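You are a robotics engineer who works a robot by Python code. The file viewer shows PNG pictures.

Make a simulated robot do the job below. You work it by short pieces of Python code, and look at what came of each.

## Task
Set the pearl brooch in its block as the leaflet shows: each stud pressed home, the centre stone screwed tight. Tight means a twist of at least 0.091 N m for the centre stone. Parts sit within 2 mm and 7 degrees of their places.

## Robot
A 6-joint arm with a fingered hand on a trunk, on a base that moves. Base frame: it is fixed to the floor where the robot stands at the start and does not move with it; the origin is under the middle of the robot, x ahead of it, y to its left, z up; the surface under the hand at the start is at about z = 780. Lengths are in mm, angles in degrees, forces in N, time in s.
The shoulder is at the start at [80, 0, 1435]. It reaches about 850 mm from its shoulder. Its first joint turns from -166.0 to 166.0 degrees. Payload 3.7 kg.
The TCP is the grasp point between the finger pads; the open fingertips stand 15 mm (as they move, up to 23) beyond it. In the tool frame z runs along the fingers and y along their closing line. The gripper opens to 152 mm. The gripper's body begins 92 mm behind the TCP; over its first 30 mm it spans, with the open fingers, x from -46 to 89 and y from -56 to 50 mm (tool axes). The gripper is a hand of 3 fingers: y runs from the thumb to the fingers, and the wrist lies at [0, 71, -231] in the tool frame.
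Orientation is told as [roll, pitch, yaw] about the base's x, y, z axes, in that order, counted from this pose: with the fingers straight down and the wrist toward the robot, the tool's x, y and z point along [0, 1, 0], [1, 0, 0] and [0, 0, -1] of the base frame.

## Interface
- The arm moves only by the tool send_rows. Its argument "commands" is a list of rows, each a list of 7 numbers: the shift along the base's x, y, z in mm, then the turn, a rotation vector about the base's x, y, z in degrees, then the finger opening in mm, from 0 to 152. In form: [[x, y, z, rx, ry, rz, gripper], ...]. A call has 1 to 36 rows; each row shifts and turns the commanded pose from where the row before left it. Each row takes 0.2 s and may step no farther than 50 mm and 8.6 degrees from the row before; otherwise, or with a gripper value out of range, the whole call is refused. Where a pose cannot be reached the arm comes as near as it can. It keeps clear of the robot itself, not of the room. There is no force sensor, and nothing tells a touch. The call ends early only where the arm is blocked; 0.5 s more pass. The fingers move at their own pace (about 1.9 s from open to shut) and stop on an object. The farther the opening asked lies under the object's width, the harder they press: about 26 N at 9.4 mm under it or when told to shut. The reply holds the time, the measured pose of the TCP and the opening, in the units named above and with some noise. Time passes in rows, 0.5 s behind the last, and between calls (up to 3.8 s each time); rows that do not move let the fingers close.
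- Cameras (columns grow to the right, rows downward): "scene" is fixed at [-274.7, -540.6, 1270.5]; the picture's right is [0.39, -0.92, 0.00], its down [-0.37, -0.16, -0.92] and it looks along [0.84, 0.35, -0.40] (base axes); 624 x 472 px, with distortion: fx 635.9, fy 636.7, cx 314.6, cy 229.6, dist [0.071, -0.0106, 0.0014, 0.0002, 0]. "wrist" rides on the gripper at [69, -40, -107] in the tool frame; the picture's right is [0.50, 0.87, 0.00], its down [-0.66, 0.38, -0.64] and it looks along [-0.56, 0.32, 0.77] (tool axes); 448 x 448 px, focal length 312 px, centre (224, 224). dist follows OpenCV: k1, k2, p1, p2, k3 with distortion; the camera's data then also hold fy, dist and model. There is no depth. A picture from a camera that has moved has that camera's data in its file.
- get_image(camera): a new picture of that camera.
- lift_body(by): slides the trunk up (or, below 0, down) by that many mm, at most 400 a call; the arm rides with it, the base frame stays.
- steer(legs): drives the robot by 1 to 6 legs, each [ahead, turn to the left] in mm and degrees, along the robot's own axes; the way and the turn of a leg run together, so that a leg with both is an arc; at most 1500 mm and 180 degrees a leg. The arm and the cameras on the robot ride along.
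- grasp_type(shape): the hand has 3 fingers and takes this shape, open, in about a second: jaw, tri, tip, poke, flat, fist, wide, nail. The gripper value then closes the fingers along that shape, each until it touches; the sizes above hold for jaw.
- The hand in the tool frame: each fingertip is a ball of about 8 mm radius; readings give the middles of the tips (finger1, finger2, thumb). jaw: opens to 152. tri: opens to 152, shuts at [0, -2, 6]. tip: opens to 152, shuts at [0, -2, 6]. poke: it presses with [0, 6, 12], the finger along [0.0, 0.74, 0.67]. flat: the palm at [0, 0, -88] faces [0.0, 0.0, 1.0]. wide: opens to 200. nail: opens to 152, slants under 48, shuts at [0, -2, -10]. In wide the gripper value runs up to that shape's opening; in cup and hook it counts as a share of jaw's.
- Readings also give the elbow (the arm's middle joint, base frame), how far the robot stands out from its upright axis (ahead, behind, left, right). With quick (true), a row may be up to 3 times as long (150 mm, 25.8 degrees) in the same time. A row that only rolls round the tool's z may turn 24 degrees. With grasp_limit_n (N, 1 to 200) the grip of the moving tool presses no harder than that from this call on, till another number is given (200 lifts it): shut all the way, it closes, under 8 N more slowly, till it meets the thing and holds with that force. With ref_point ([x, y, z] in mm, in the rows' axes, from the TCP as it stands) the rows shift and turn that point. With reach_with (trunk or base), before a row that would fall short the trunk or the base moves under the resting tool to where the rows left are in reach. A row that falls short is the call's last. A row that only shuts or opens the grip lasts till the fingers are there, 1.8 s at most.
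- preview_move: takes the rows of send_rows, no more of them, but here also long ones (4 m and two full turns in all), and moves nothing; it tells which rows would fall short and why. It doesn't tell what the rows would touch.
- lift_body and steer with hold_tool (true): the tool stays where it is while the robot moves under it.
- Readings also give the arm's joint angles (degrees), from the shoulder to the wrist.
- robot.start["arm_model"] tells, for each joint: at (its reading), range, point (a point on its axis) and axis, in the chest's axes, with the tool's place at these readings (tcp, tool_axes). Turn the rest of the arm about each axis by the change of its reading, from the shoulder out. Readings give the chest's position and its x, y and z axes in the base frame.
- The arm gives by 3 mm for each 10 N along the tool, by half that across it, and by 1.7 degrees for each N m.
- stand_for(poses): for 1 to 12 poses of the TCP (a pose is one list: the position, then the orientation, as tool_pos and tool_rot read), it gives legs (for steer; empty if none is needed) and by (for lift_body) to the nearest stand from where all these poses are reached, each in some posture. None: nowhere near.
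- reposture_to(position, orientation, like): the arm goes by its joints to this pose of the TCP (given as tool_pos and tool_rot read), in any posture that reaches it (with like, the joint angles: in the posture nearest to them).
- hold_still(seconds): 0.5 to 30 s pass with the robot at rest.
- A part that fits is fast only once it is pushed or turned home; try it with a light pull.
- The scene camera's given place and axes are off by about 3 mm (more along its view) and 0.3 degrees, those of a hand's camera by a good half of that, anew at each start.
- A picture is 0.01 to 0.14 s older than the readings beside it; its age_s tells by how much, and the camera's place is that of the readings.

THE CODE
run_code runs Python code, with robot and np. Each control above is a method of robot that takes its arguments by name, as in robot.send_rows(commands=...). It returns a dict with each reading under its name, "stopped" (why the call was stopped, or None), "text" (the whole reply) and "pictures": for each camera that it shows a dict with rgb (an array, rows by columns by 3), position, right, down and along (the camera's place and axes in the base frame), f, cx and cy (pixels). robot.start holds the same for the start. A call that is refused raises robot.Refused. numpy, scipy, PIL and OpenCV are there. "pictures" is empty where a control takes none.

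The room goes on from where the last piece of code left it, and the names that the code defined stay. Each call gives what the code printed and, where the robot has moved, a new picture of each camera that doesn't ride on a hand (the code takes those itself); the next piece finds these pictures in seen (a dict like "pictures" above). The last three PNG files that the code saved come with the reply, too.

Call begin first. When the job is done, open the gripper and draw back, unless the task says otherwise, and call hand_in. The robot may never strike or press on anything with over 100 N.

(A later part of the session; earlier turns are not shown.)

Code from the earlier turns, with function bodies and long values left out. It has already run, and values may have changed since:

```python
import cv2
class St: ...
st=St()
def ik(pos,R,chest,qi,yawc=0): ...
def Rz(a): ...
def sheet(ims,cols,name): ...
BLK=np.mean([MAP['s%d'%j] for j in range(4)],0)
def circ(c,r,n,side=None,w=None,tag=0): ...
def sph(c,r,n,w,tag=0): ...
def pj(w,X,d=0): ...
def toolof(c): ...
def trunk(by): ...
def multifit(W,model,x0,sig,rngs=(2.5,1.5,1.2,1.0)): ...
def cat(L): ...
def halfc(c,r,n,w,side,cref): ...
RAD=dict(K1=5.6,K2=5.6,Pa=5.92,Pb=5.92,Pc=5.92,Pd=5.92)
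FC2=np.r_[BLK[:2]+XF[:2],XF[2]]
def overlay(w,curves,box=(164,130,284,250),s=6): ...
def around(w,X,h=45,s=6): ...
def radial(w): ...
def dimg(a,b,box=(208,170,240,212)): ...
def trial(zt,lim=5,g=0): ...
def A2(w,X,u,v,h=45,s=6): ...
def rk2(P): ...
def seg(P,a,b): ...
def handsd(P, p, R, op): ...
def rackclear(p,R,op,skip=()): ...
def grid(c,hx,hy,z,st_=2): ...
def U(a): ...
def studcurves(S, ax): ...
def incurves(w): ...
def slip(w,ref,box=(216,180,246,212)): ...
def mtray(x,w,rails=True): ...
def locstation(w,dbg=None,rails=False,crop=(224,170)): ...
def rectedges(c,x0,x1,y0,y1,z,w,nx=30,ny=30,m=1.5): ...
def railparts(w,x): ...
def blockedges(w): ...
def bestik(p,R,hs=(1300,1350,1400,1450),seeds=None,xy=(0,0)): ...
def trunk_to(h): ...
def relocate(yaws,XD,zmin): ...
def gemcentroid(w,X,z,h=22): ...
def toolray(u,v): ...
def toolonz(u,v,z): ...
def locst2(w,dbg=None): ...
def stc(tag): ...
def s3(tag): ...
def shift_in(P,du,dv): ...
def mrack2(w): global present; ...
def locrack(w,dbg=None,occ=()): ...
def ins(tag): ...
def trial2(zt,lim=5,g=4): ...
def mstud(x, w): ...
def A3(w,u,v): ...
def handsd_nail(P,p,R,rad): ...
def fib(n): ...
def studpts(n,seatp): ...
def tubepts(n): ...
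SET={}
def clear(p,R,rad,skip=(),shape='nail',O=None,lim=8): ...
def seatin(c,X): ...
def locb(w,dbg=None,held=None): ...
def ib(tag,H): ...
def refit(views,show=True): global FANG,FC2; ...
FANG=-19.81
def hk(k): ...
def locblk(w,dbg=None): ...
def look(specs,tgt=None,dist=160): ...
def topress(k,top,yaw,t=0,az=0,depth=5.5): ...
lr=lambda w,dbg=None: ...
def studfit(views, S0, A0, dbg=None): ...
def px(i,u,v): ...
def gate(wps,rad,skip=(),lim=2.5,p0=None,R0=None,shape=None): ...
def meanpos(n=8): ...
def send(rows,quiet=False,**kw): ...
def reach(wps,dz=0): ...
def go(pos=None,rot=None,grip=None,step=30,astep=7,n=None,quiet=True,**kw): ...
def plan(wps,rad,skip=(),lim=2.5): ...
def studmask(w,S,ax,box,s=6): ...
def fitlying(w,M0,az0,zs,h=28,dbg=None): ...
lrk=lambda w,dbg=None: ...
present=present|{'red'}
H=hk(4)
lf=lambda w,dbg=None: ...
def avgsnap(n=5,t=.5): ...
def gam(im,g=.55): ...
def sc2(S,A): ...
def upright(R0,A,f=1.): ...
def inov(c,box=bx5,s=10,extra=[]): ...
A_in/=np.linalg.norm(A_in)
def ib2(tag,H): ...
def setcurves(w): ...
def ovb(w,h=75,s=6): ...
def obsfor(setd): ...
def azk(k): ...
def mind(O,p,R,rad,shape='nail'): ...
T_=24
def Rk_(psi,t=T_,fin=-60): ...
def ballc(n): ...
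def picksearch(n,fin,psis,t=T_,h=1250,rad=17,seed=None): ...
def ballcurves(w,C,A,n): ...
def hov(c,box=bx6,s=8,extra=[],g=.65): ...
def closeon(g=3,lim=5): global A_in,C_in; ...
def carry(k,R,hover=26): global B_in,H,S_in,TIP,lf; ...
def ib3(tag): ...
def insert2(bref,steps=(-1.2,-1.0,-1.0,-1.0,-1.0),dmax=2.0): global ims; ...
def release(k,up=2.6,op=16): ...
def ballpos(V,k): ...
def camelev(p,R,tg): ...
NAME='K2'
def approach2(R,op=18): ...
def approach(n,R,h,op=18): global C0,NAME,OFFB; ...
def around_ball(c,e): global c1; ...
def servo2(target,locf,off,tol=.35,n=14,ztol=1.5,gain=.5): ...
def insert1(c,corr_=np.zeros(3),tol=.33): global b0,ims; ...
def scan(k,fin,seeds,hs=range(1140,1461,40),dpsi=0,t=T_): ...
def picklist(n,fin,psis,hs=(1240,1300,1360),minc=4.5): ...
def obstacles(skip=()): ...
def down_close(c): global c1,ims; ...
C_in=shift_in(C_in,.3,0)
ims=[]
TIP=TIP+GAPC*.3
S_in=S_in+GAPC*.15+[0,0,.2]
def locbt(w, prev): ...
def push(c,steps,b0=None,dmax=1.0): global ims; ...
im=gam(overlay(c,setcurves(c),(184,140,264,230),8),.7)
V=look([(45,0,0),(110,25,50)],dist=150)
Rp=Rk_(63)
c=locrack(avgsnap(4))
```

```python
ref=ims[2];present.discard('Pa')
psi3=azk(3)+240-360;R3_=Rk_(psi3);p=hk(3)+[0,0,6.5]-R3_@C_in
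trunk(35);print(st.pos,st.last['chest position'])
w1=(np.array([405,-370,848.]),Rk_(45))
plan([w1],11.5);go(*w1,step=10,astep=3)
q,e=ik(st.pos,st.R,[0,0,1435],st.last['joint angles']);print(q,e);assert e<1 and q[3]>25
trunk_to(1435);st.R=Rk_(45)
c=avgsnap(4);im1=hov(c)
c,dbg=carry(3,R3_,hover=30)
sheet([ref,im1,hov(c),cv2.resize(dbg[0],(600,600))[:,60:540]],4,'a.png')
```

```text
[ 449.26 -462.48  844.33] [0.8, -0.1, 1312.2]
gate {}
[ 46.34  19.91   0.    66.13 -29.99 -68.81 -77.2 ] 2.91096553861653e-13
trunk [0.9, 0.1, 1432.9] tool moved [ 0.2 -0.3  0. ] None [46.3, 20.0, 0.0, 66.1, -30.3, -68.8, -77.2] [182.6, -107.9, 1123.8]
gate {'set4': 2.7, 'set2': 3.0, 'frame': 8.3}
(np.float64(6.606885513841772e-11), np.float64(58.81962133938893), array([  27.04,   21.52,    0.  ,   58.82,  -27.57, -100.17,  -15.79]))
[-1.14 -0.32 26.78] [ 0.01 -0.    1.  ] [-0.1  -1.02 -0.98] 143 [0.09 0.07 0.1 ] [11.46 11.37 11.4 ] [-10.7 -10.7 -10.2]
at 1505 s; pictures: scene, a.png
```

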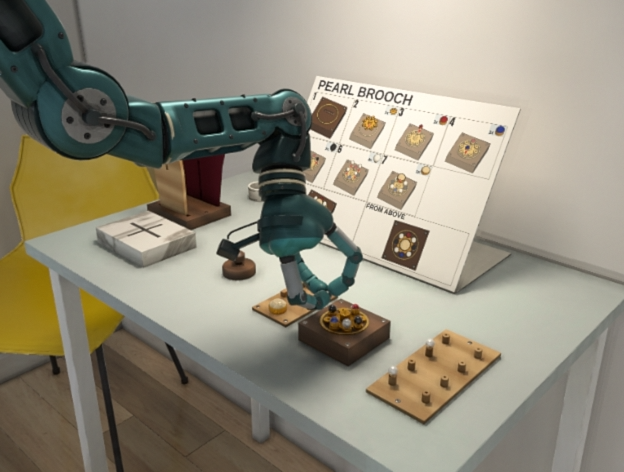

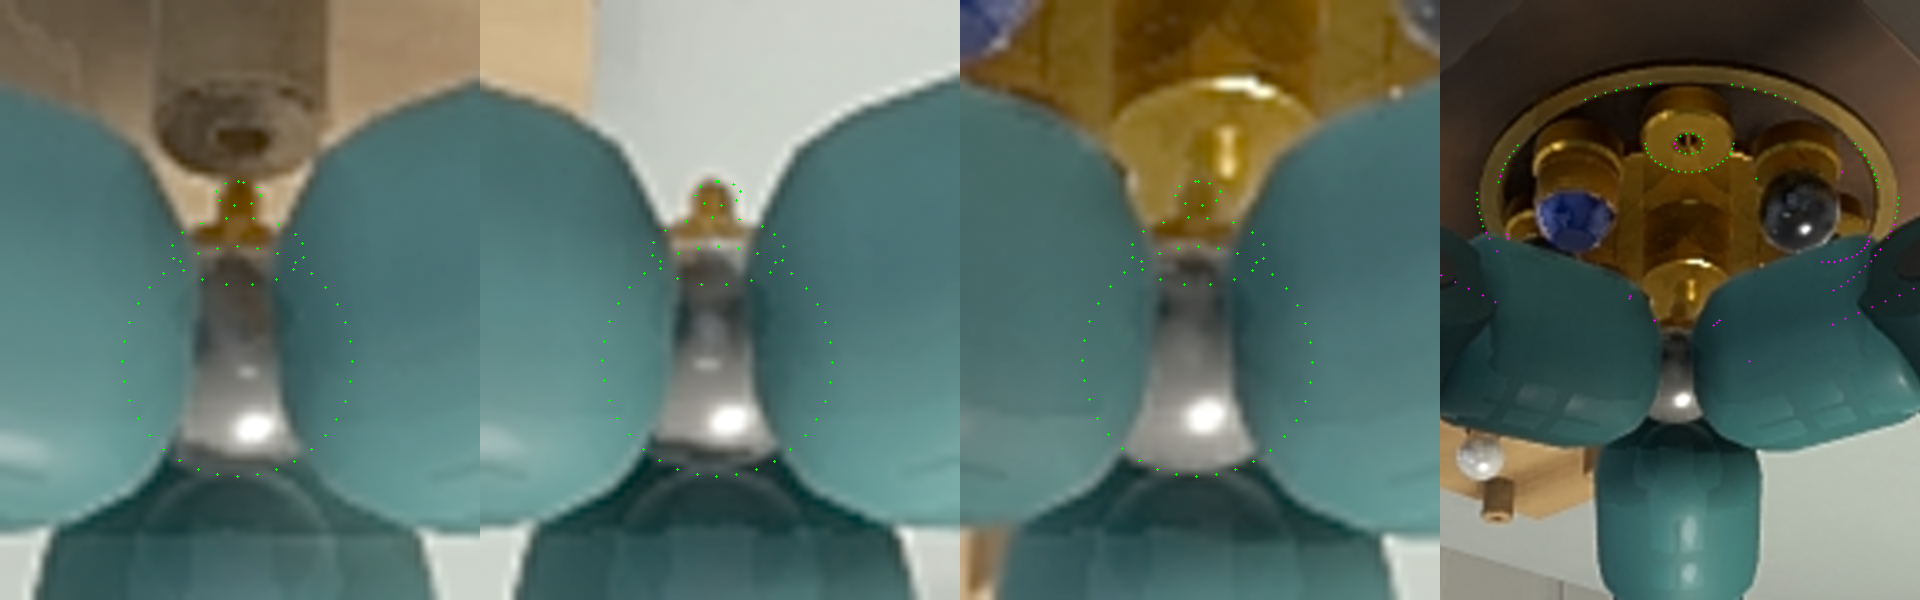

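```python
def setin(du,dv):
    global C_in,S_in,TIP
    C_in=shift_in(C_in,du,dv);S_in=C_in-A_in*(RAD[NAME]+.6);TIP=S_in-A_in*3.8
def lineup(c,h=4.0,tol=.33):
    p,R=toolof(c);d=p+R@TIP-H
    if d[2]>8:
        go(st.pos-d*[1,1,0]);trunk(-(d[2]-h-1.5))
    c,e=servo2(H+[0,0,h+.7],lf,TIP,tol=tol,n=12)
    c=lf(avgsnap(4));p,R=toolof(c);d=p+R@TIP-H;print('lined',d,c['n'],c['sd']);return c,d
setin(-.6,-.4)
c,d=lineup(c);im0=hov(c,(200,168,248,236),7,[circ(H,2.1,12)[0]]);ims=[]
if np.hypot(*d[:2])<.6:
    c,b0=push(c,[-(d[2]-1.2),-1.2,-1.1,-1.0])
sheet([im0]+ims,5,'a.png')
```

```text
servo2 [[-0.4, 0.0, -0.8], [-0.5, 0.1, -0.8], [-0.5, 0.0, -0.8], [0.1, 0.6, -0.5], [0.1, -1.0, -0.9], [0.0, -1.0, -0.8], [-0.6, 0.1, -0.5], [0.4, 0.5, -0.5], [0.3, 0.5, -0.5], [0.0, 0.0, 0.0]]
lined [-0.   -0.03  4.76] 92 [0.09 0.06 0.1 ]
-3.556224568872085 tip-hole [-0.43  0.81  1.75] seat z 5.55 defl 0.55 rd [-1.2  0.7  0.5] [11.19 11.37 11.8 ] [-10.1 -10.7 -11.2] 81
-1.2 tip-hole [-0.48  0.81  0.72] seat z 4.52 defl 0.72 rd [-0.7  1.8  1.3] [11.19 11.37 11.8 ] [-10.1 -10.7 -11.2] 81
-1.1 tip-hole [-0.67  0.85 -0.17] seat z 3.63 defl 0.93 rd [-1.2  1.6  0.6] [ 9.89 11.37 12.4 ] [-11.2 -10.7  -9.5] 75
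-1.0 tip-hole [-0.58  0.78 -1.21] seat z 2.59 defl 0.89 rd [-1.2  0.7  0.2] [ 9.89 11.37 12.4 ] [-11.2 -10.7  -9.5] 72
at 1524 s; pictures: scene, a.png
```

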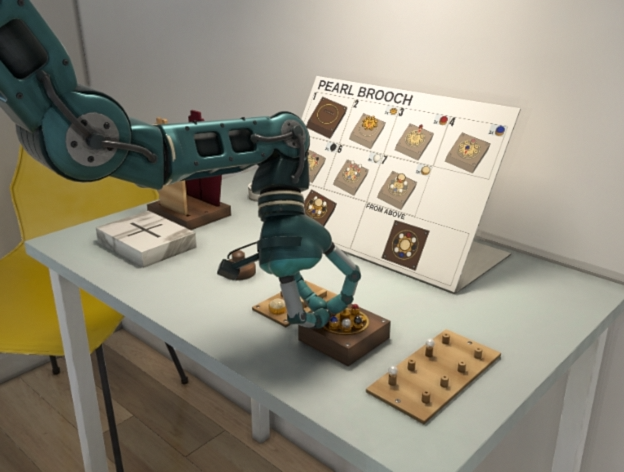

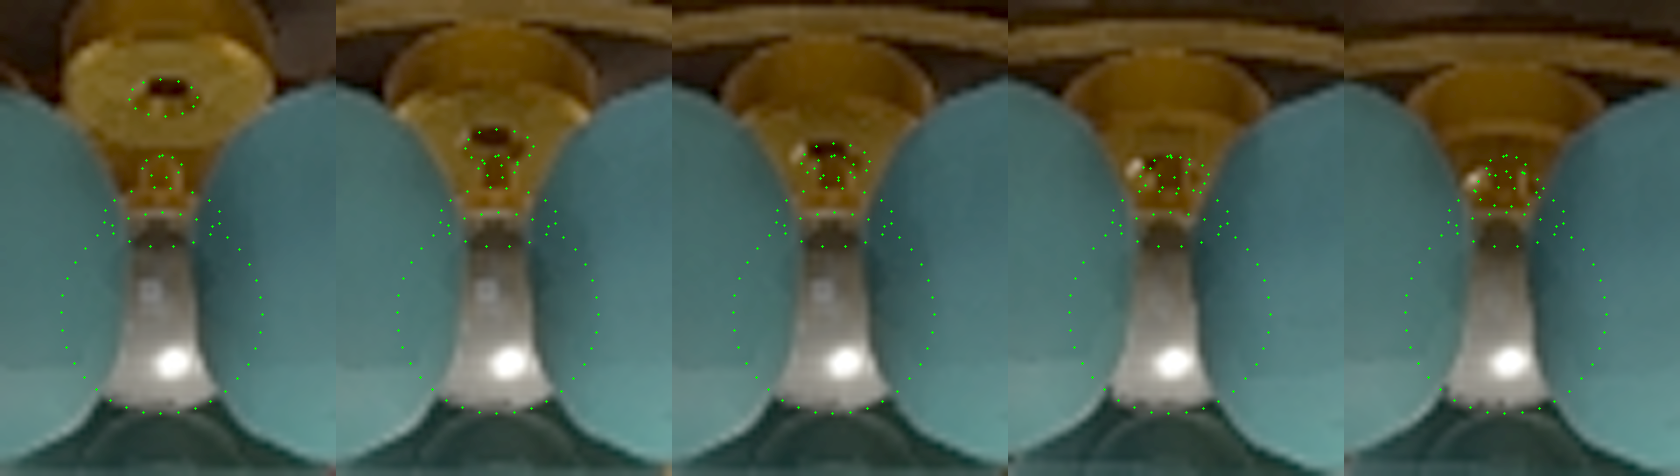

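```python
c,_=push(c,[-1.0,-1.0,-1.0,-1.0,-1.0],b0=b0+.7,dmax=1.5);sheet(ims,5,'a.png')
```

```text
-1.0 tip-hole [-0.53  0.69 -2.38] seat z 1.42 defl 0.02 rd [-1.5  0.5  0.2] [ 9.89 11.37 12.4 ] [-11.2 -10.7  -9.5] 72
-1.0 tip-hole [-0.46  0.56 -3.48] seat z 0.32 defl -0.08 rd [-1.8  0.6  1.8] [10.71 11.37 12.4 ] [-10.9 -10.7  -9.5] 71
-1.0 tip-hole [-0.42  0.6  -4.01] seat z -0.21 defl 0.39 rd [-0.3  0.2  0.4] [10.74 11.37 12.4 ] [-10.5 -10.7  -9.5] 69
-1.0 tip-hole [-0.5   0.29 -4.51] seat z -0.71 defl 0.89 rd [-0.3 -0.2  1. ] [ 9.88 11.37 12.3 ] [-10.5 -10.7 -11.1] 71
-1.0 tip-hole [-0.52  0.56 -4.76] seat z -0.96 defl 1.64 rd [-1.5  0.4  1.3] [ 9.88 11.37 12.3 ] [-10.5 -10.7 -11.1] 72
at 1530 s; pictures: scene, a.png
```

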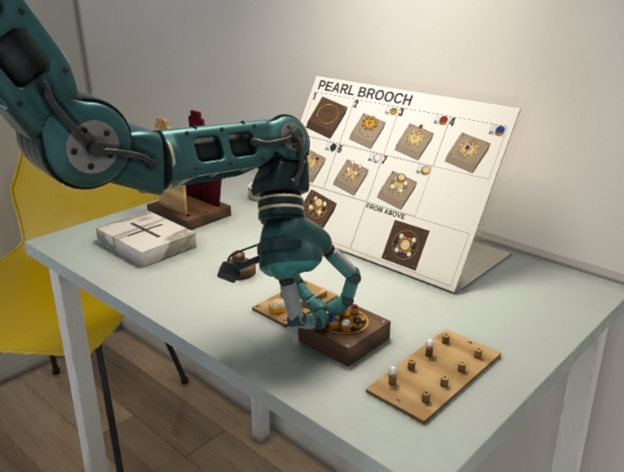

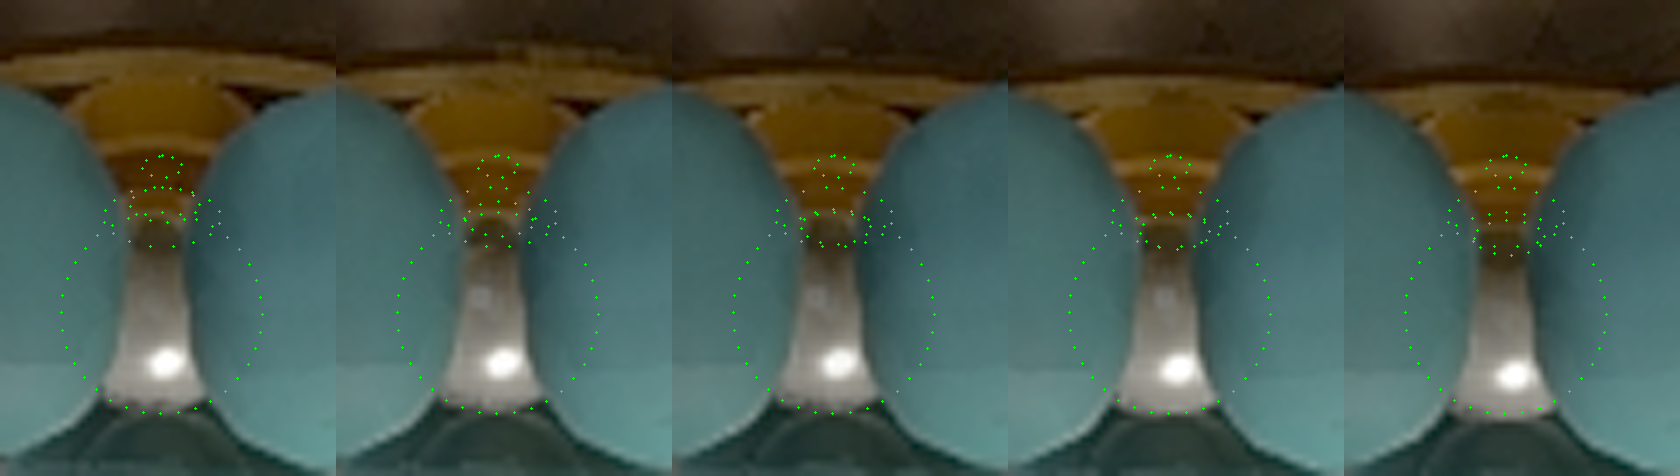

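```python
im=release(3,up=2.6,op=16)
print(st.pos,st.last['chest position'])
c=topress(3,12.4,psi3+4,12,azk(3)+180)
go(st.pos+[0,0,8],grip=30,n=5)
V=[locblk(avgsnap(3))];go(st.pos+[0,0,10],[0,0,40]);trunk_to(1350)
V+=look([(40,0,0),(110,25,50)],dist=150)
sheet([ovb(w) for w in V[1:]],2,'a.png');refit(V);print(ballpos(V,3),ballpos(V,5))
```

```text
[16.18 15.59 16.71]
[ 418.69 -267.94  844.42] [1.0, -0.4, 1434.3]
clear {'set4': 1.9, 'set2': 2.3, 'frame': 2.4}
servo 6 err [ 0.18 -1.39  0.19] n 86 med 0.2 sd [0.07 0.05 0.11] 
[0.03 1.36 1.2 ] defl 0.0 [ -9.7 -10.1 -10.7] [6.94 6.31 5.9 ]
[-0.04  1.36 -0.66] defl 0.64 [ -9.7 -10.1 -10.7] [6.94 6.31 5.9 ]
[ 0.07  1.36 -0.86] defl 2.44 [ -9.7 -10.1 -10.7] [6.94 6.31 5.9 ]
[ 0.15  1.24 -1.01] defl 4.29 [ -9.7 -10.1 -10.7] [6.94 6.31 5.9 ]
trunk [-0.3, 0.5, 1349.4] tool moved [-0.2  0.  -0.2] None [29.4, 27.1, 0.0, 76.3, -41.2, -113.4, -83.1] [241.8, -92.4, 1063.8]
frame [ -0.44   0.15 813.31 -19.02] [0.06 0.05 0.05 0.14]
(array([ 0.11,  0.  , -0.21,  0.11]), array([0.05, 0.04, 0.09, 0.02])) (array([-0.03,  0.24, -0.15,  0.15]), array([0.03, 0.03, 0.05, 0.02]))
at 1562 s; pictures: scene, a.png
```

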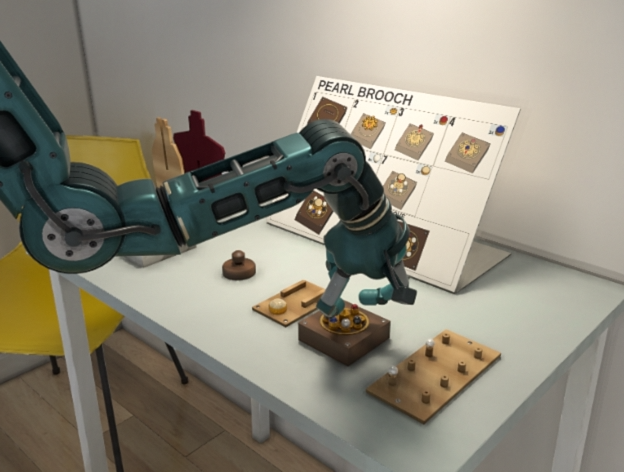

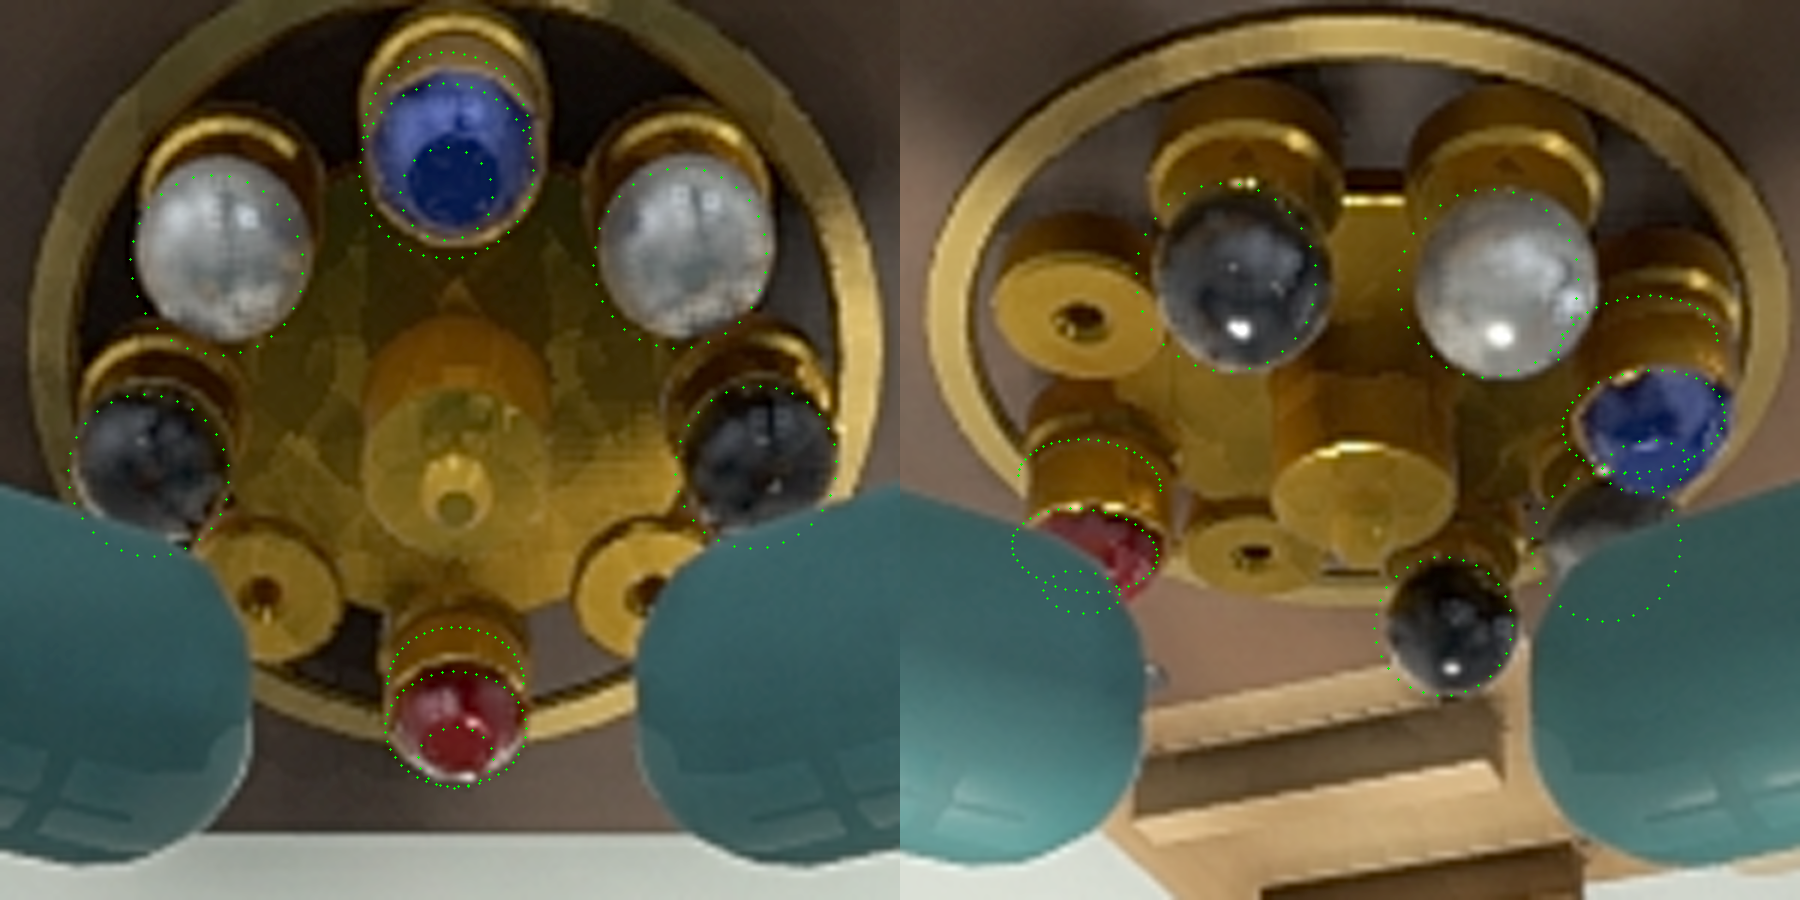

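```python
def refit2(views):
    global FC2,FANG
    def m(x,w):
        L=[]
        for k in range(8):
            h=np.r_[BLK[:2]+x[:2],x[2]]+22.59*Rz(x[3]+45*k)[:,0];hr=hk(k)
            if k not in SET: L+=[halfc(h-[0,0,.11],6.17,24,w,1,hr),circ(h,2.07,16)]
            elif SET[k] in RAD: L.append(sph(h+[0,0,6.45],6.03 if SET[k][0]=='P' else 5.85,24,w)[:2])
        return cat(L)
    x0=np.r_[FC2[:2]-BLK[:2],813.4,FANG]
    x,sd=multifit(views,m,x0,np.array([1,1,.3,2]),rngs=(3,2,1.5,1.2));print('frame',x,sd);FC2=np.r_[BLK[:2]+x[:2],813.4];FANG=x[3];return x
refit2(V)
def ovb(w,h=75,s=6):
    u,v=np.clip(pj(w,np.r_[BLK[:2],818][None])[0].astype(int),h,448-h);return gam(overlay(w,setcurves(w)+[circ(hk(k),2.07,16)[0] for k in range(8) if k not in SET],(u-h,v-h,u+h,v+h),s),.8)
sheet([ovb(w) for w in V[1:]],2,'a.png')
for n in ('Pd','Pb'): picklist(n,60,range(50,135,4),hs=(1240,1280,1320,1360),minc=4)
```

```text
frame [ -0.47   0.19 813.39 -19.27] [0.03 0.02 0.03 0.06]
Pd 60 90 (5.7, 'K2') (1240, [45, 38, 66, -33, -95, -148]) [1240, 1280, 1320, 1360]
Pd 60 94 (8.2, 'K2') (1240, [45, 37, 68, -32, -94, -152]) [1240, 1280, 1320, 1360]
Pd 60 98 (8.3, 'Pc') (1240, [44, 36, 70, -31, -93, -155]) [1240, 1280, 1320, 1360]
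Pd 60 102 (7.7, 'Pc') (1240, [44, 35, 73, -31, -92, -159]) [1240, 1280, 1320, 1360]
Pd 60 106 (7.5, 'Pc') (1240, [44, 34, 75, -29, -91, -162]) [1240, 1280, 1320, 1360]
Pd 60 110 (7.9, 'Pc') (1240, [44, 33, 77, -28, -90, -166]) [1240, 1280, 1320, 1360]
Pd 60 114 (8.7, 'plate') (1240, [44, 32, 78, -27, -89, -170]) [1240, 1280, 1320, 1360]
Pd 60 118 (8.2, 'block') (1280, [44, 29, 74, -26, -81, -170]) [1280, 1320, 1360]
Pd 60 122 (7.2, 'block') (1320, [44, 28, 68, -25, -72, -170]) [1320, 1360]
Pd 60 126 (6.6, 'block') (1360, [44, 28, 59, -25, -63, -170]) [1360]
Pb 60 98 (8.3, 'Pa') (1240, [41, 58, 27, -33, -76, -141]) [1240]
Pb 60 102 (7.7, 'Pa') (1240, [41, 54, 34, -32, -77, -146]) [1240]
Pb 60 106 (7.5, 'Pa') (1240, [41, 52, 39, -31, -77, -151]) [1240]
Pb 60 110 (7.9, 'Pa') (1240, [40, 50, 43, -30, -77, -155]) [1240, 1280]
Pb 60 114 (8.7, 'plate') (1240, [40, 48, 47, -29, -77, -160]) [1240, 1280]
Pb 60 118 (8.7, 'plate') (1240, [40, 46, 50, -27, -77, -164]) [1240, 1280]
Pb 60 122 (8.7, 'plate') (1240, [40, 45, 54, -26, -76, -168]) [1240, 1280]
Pb 60 126 (7.7, 'K1') (1280, [40, 44, 47, -25, -68, -169]) [1280, 1320]
Pb 60 130 (5.4, 'K1') (1320, [40, 45, 37, -26, -57, -168]) [1320]
at 1562 s; pictures: a.png
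```

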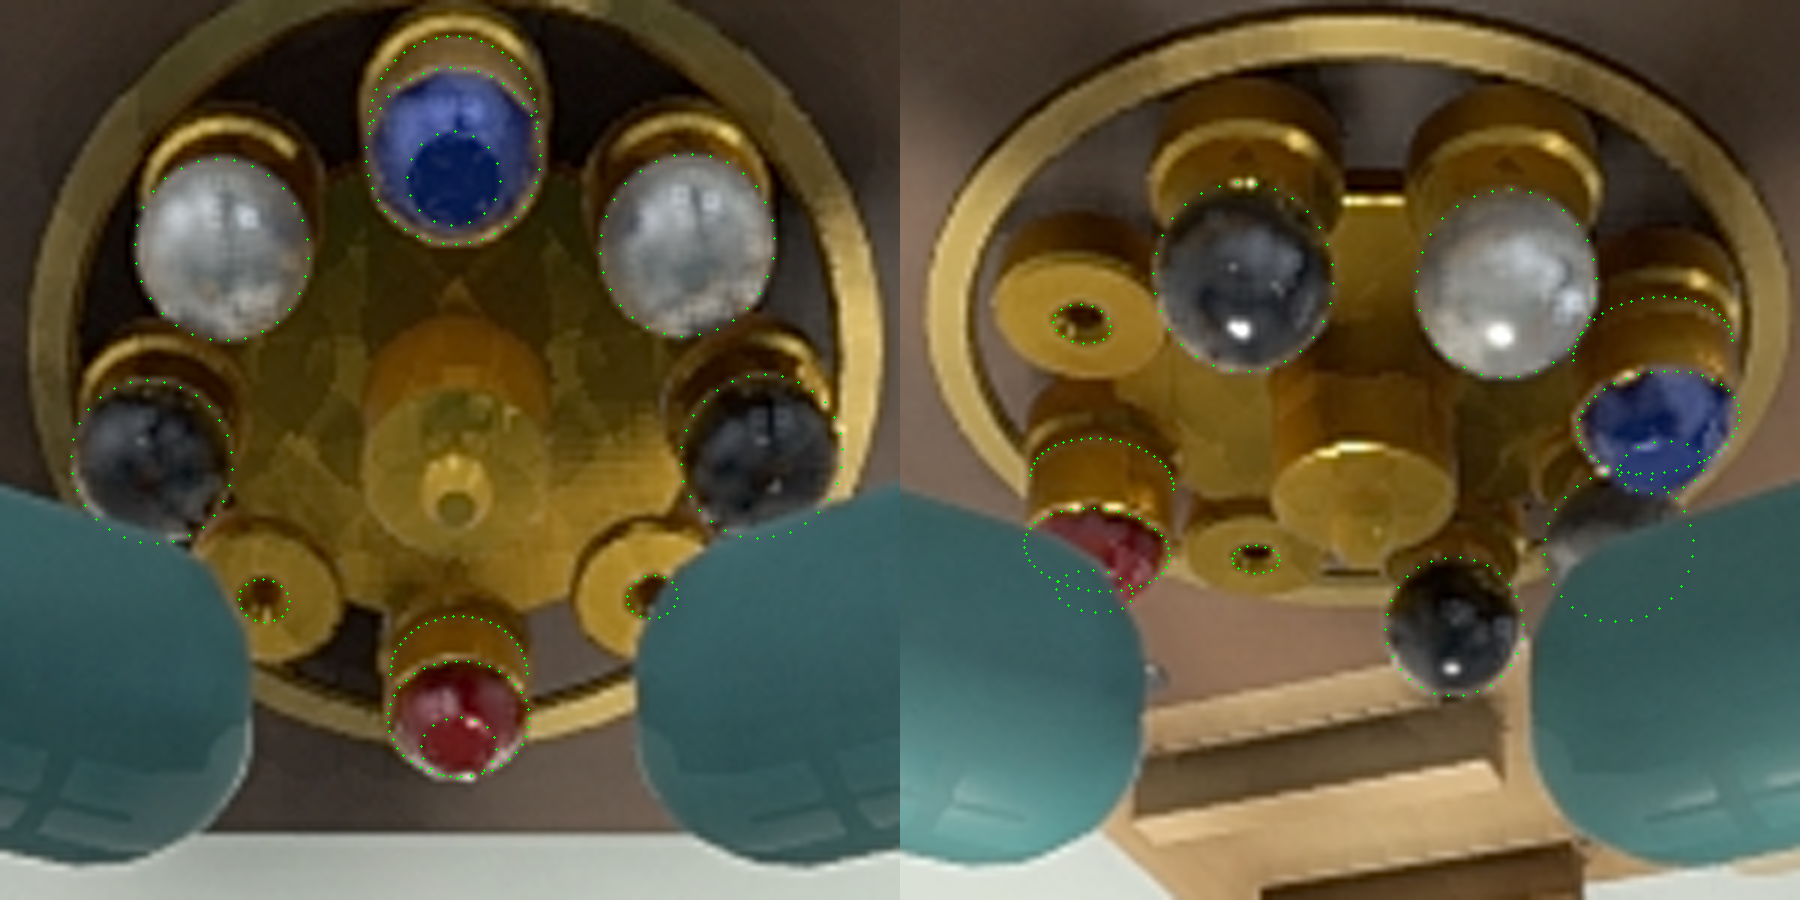

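```python
print(st.last['chest position'],st.pos)
go(st.pos+[0,0,20],[0,0,90])
Rp=Rk_(98,T_,60)
c,e=approach('Pd',Rp,1245)
c=locrack(avgsnap(4));down_close(c)
```

```text
[-0.3, 0.4, 1349.4] [ 426.32 -286.3   844.73]
trunk [1.5, -0.7, 1313.7] tool moved [ 0.3 -0.3 -0.4] None [44.7, 35.8, 0.0, 69.3, -31.2, -91.2, -154.4] [243.4, -162.4, 1059.0]
gate {'Pd': 3.6, 'Pc': 8.3, 'plate': 8.7}
servo 2 err [ 0.22 -0.2   0.43] n 201 med 0.19 sd [0.03 0.03 0.09] 
before [-0.31 -0.21 -3.88] [16.65 16.31 18.1 ]
[-0.23 -0.26 -3.67] 6.2 [10.78 11.87 10.91] [-10.1  -9.7  -9. ]
[10.78 11.87 10.91] [-10.1  -9.7  -9. ]
[10.78 11.87 10.91] [-10.1  -9.7  -9. ]
at 1580 s; pictures: scene, a.png
```

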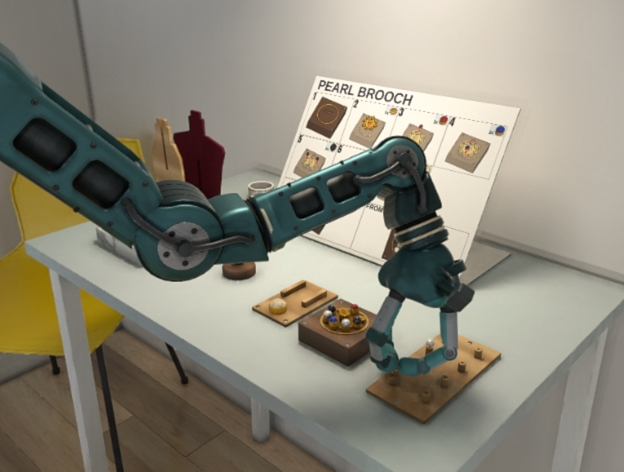

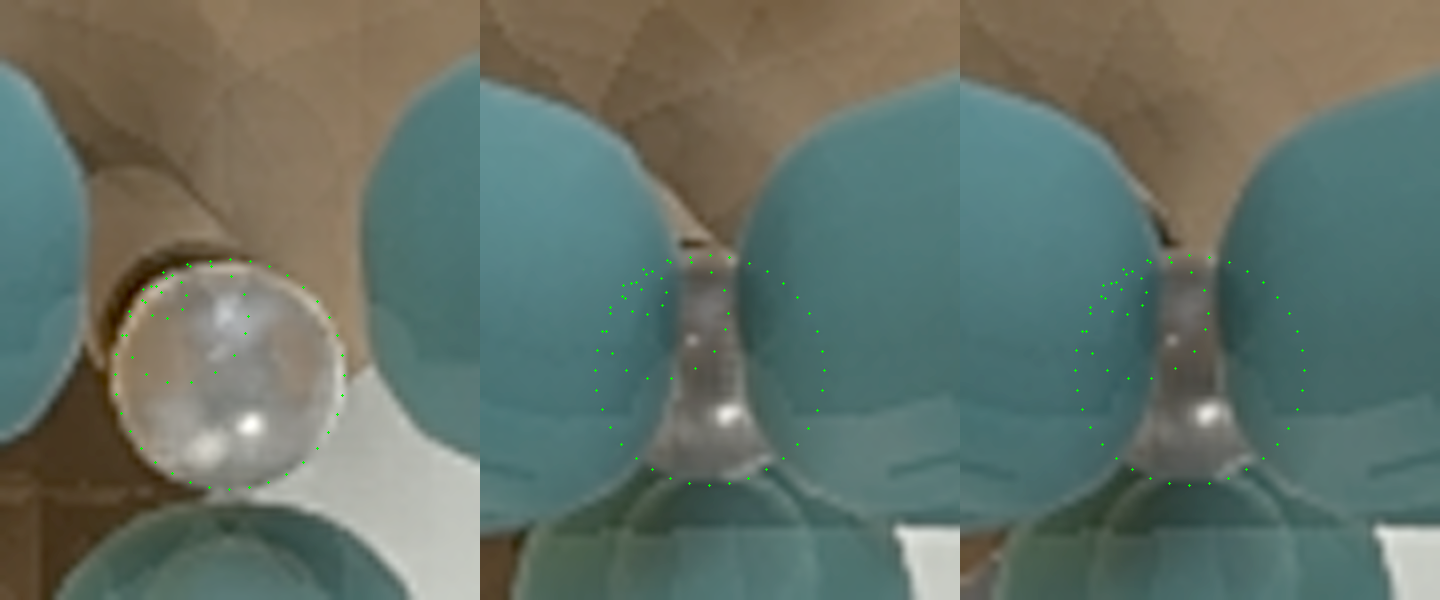

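```python
ref=ims[2]
R7=Rk_(azk(7)+120-360,T_,60)
c,dbg=carry(7,R7,hover=30)
sheet([ref,hov(c),cv2.resize(dbg[0],(600,600))[:,60:540]],3,'a.png')
```

```text
gate {'set0': 2.7, 'set6': 2.8, 'frame': 7.8}
(np.float64(2.0870482050194617e-11), np.float64(36.48497469926427), array([  37.29,   51.39,    0.  ,   36.48,  -30.15, -103.75, -103.56]))
[ 0.08  2.46 25.62] [0.01 0.   1.  ] [-0.03  0.63  0.13] 241 [0.03 0.06 0.09] [10.78 11.87 10.91] [-10.1  -9.7  -9. ]
at 1585 s; pictures: scene, a.png
```

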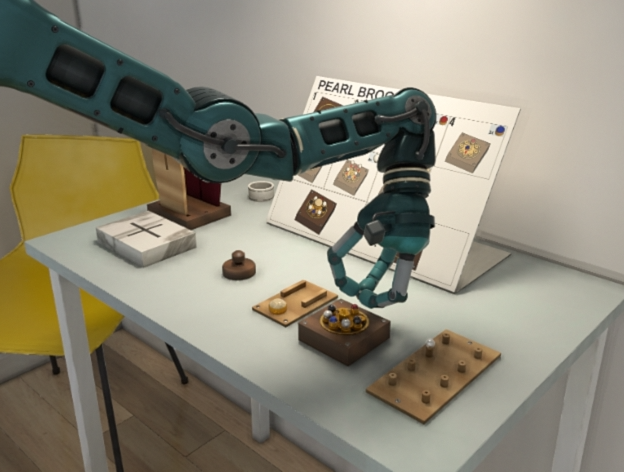

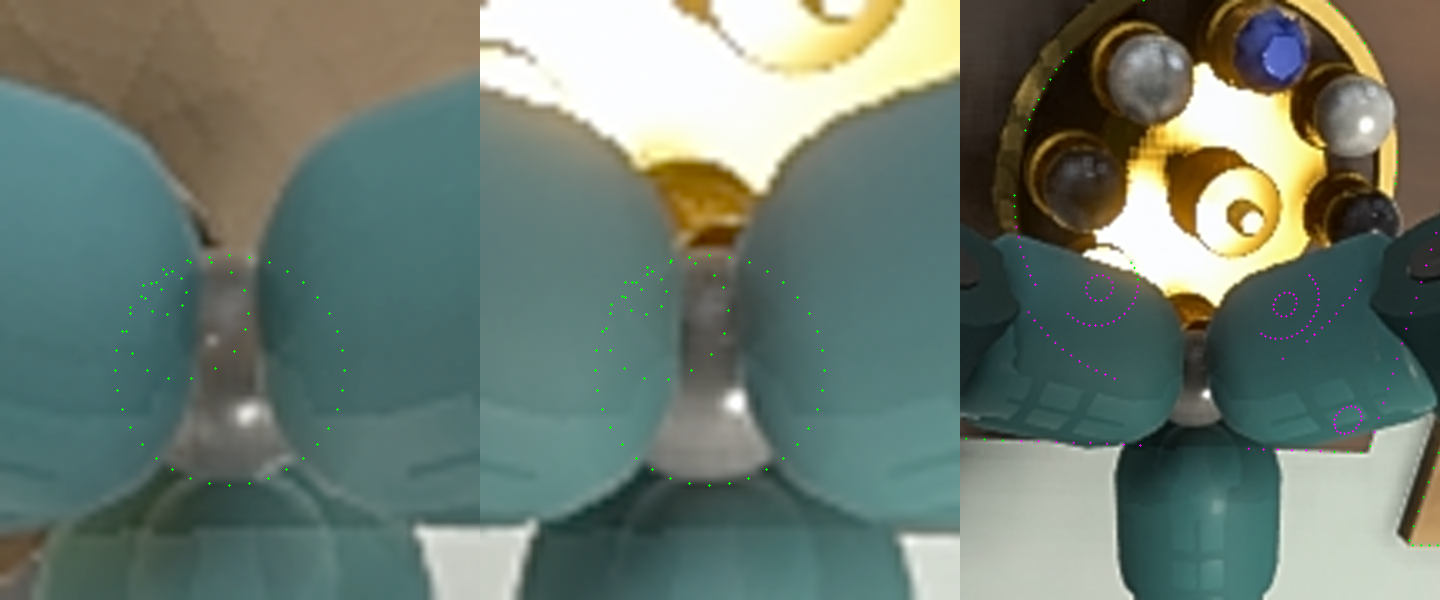

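```python
setin(0,-.5)
c,d=lineup(c);im0=hov(c,(200,168,248,236),7,[circ(H,2.1,12)[0]]);ims=[]
print(ballpos([c],5)[0],ballpos([c],3)[0])
if np.hypot(*d[:2])<.6:
    c,b0=push(c,[-(d[2]-1.2),-1.2,-1.1,-1.0])
sheet([im0]+ims,5,'a.png')
```

```text
servo2 [[-0.3, -0.1, -1.5], [-0.5, 0.1, -0.4], [-0.4, 0.0, -0.4], [-0.4, 0.0, -0.4], [0.5, 0.5, -1.1], [0.4, 0.7, -0.2], [-0.5, 0.3, 0.1], [0.4, 0.8, 0.2], [0.3, 0.8, 0.2], [-0.2, -0.4, 0.3], [-0.3, -0.4, 0.2], [-0.6, 0.6, 0.4]]
lined [ 0.61 -0.56  4.32] 285 [0.03 0.05 0.06]
[-0.01  0.01  0.14  0.07] [-0.02 -0.26  0.05  0.11]
at 1602 s; pictures: scene, a.png
```

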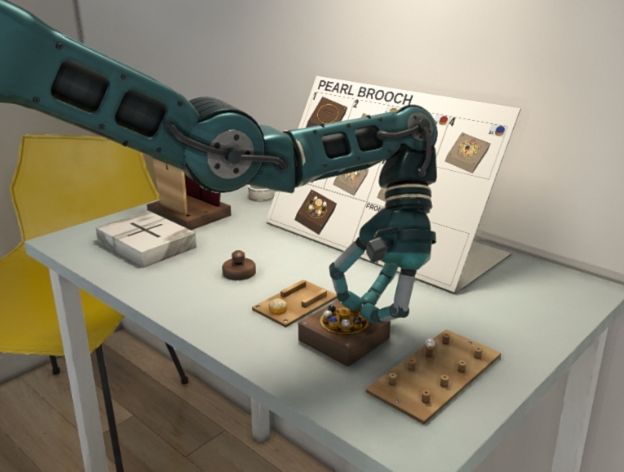

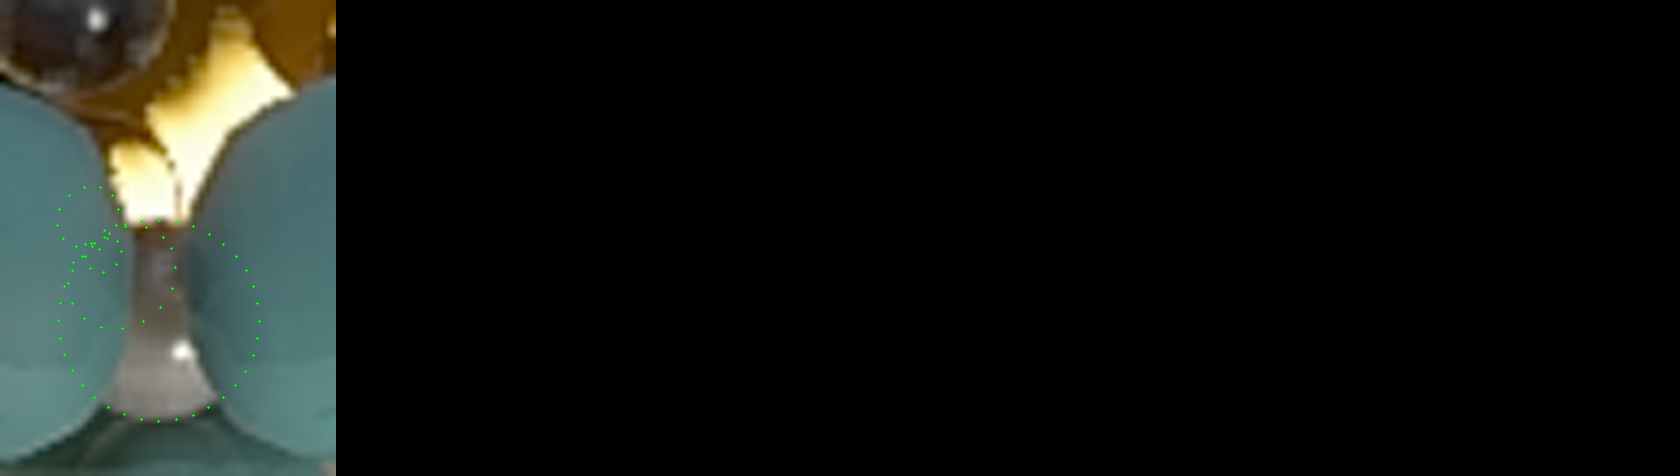

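```python
setin(.1,.3)
c,d=lineup(c,tol=.42);im0=hov(c,(200,168,248,236),7,[circ(H,2.1,12)[0]]);ims=[]
if np.hypot(*d[:2])<.6:
    c,b0=push(c,[-(d[2]-1.2),-1.2,-1.1,-1.0])
sheet([im0]+ims,5,'a.png')
```

```text
servo2 [[-0.7, 0.6, 0.3], [-0.3, -0.5, 0.4], [-0.3, -0.5, 0.4], [-0.3, -0.5, 0.4], [0.6, 0.0, -0.4], [0.0, -1.2, -0.2], [0.5, 0.2, 0.8]]
lined [-0.53 -0.23  3.91] 284 [0.03 0.05 0.07]
-2.7126941952777086 tip-hole [-0.46 -0.31  1.8 ] seat z 5.6 defl 0.6 rd [0.9 0.1 0.2] [10.15 11.87 11.4 ] [-10.2  -9.7 -10. ] 277
-1.2 tip-hole [-0.34 -0.47  0.73] seat z 4.53 defl 0.73 rd [ 1.6  1.4 -0.4] [10.15 11.87 11.4 ] [-10.2  -9.7 -10. ] 270
-1.1 tip-hole [-0.25 -0.53 -0.35] seat z 3.45 defl 0.75 rd [ 0.5  1.5 -0.7] [10.15 11.87 11.4 ] [-10.2  -9.7 -10. ] 279
-1.0 tip-hole [-0.2  -0.66 -1.47] seat z 2.33 defl 0.63 rd [0.6 1.3 0.4] [10.15 11.87 11.4 ] [-10.2  -9.7 -10. ] 272
at 1615 s; pictures: scene, a.png
```

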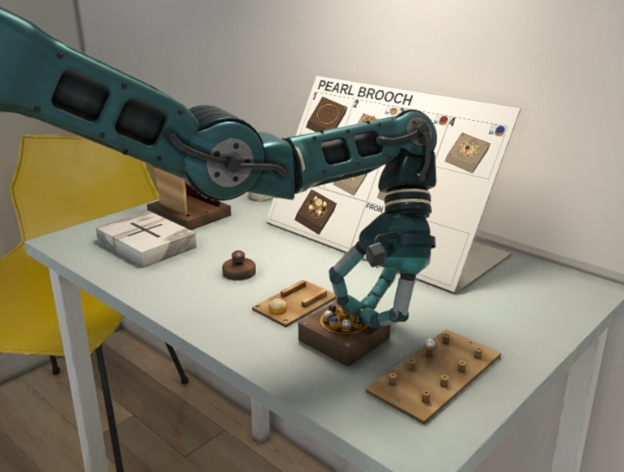

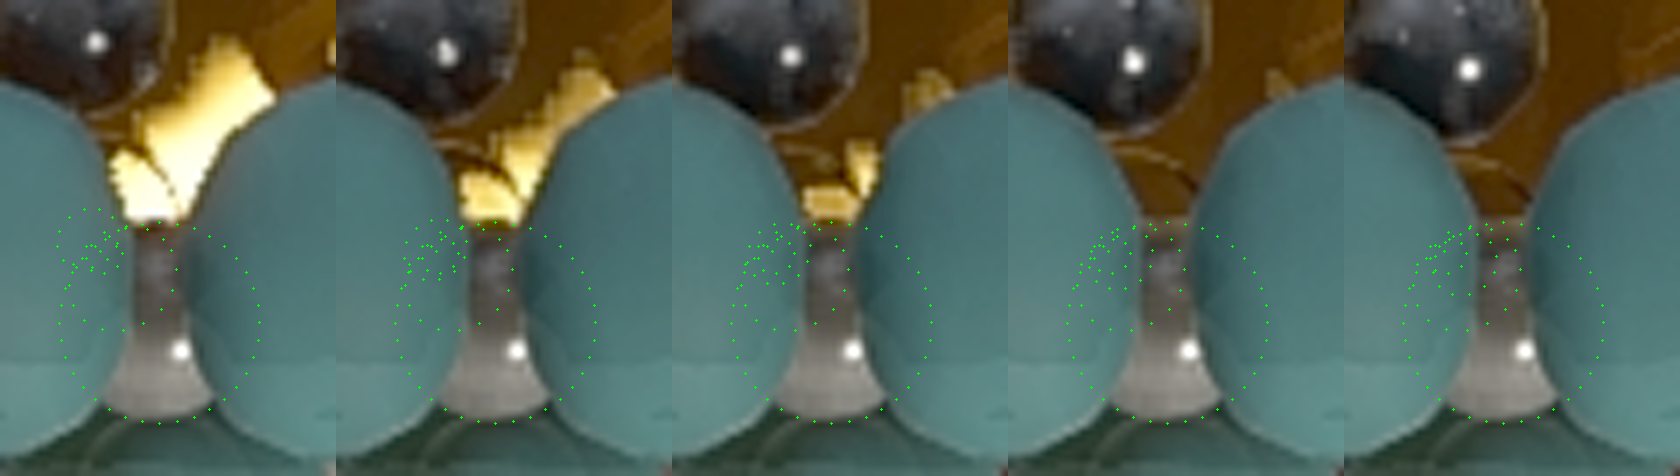

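```python
c,_=push(c,[-1.0,-1.0,-1.0,-1.0,-1.0],b0=b0+.65,dmax=1.4);sheet(ims,5,'a.png')
```

```text
-1.0 tip-hole [-0.45  0.19 -2.6 ] seat z 1.2 defl -0.15 rd [ 1.3  1.9 -0.8] [10.15 11.87 11.52] [-10.2  -9.7  -9.9] 274
-1.0 tip-hole [-0.35  0.17 -3.76] seat z 0.04 defl -0.31 rd [ 0.4  1.5 -0.1] [10.15 11.87 11.52] [-10.2  -9.7  -9.9] 268
-1.0 tip-hole [-0.32  0.06 -4.19] seat z -0.39 defl 0.26 rd [0.8 1.6 0.9] [10.15 11.87 11.52] [-10.2  -9.7  -9.9] 269
-1.0 tip-hole [-0.35 -0.01 -4.15] seat z -0.35 defl 1.3 rd [0.8 1.6 1.9] [10.15 11.87 11.52] [-10.2  -9.7  -9.9] 265
-1.0 tip-hole [-0.26  0.1  -4.86] seat z -1.06 defl 1.59 rd [0.4 0.8 2. ] [10.15 11.87 11.52] [-10.2  -9.7  -9.9] 260
at 1620 s; pictures: scene, a.png
```

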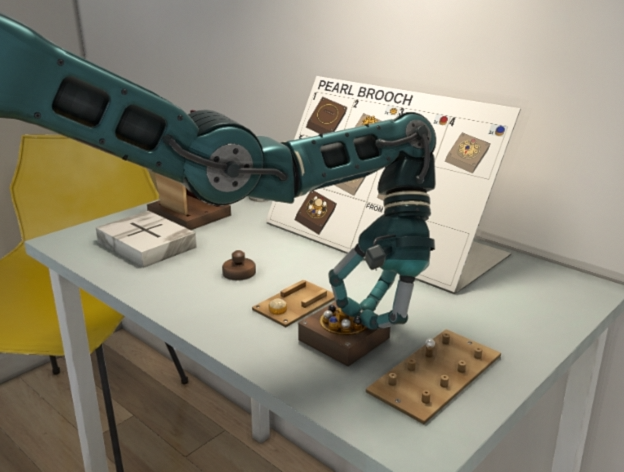

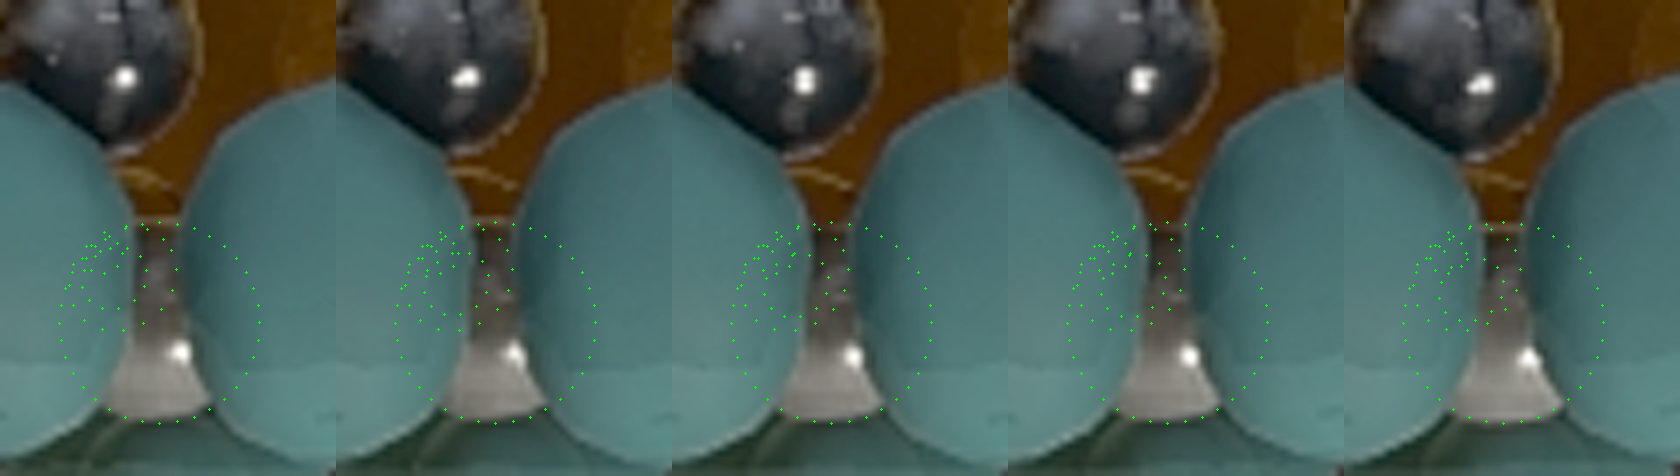

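```python
im=release(7,up=2.4,op=16)
print(st.pos,st.last['chest position'])
c=topress(7,12.4,azk(7)+120-360,12,azk(7)-180)
go(st.pos+[0,0,8],grip=30,n=5)
go(st.pos+[0,0,10],[0,0,70]);trunk_to(1340)
V=look([(70,0,0),(120,22,60)],dist=155)
refit2(V);sheet([ovb(w) for w in V],2,'a.png');print(ballpos(V,7),ballpos(V,5))
```

```text
[16.04 16.09 15.91]
[ 434.33 -307.27  844.74] [0.4, -1.4, 1279.9]
clear {'set6': 1.9, 'frame': 2.1, 'set0': 2.1}
servo 3 err [-0.51  0.08  0.48] n 215 med 0.19 sd [0.04 0.05 0.08] 
[ 0.74 -0.44  1.35] defl 0.0 [ -9.6 -10.3  -9.8] [6.93 7.22 6.11]
[ 0.63 -0.29  0.02] defl 1.17 [ -9.6 -10.3  -9.8] [6.93 7.22 6.11]
[ 0.77 -0.35 -0.27] defl 2.88 [-10.4 -10.3  -9.8] [8.1  7.22 6.11]
[ 0.8  -0.36 -0.5 ] defl 4.65 [-10.4 -10.3  -9.8] [8.1  7.22 6.11]
trunk [0.1, 0.8, 1340.4] tool moved [-1.3  0.8  1.4] None [32.2, 27.3, 0.0, 78.0, -39.4, -93.9, -108.9] [241.8, -100.2, 1052.4]
frame [ -0.75  -0.21 813.37 -19.79] [0.03 0.03 0.05 0.06]
(array([-0.06,  0.02, -0.17,  0.18]), array([0.08, 0.06, 0.1 , 0.03])) (array([ 0.03, -0.  , -0.17,  0.14]), array([0.04, 0.04, 0.08, 0.02]))
at 1648 s; pictures: scene, a.png
```

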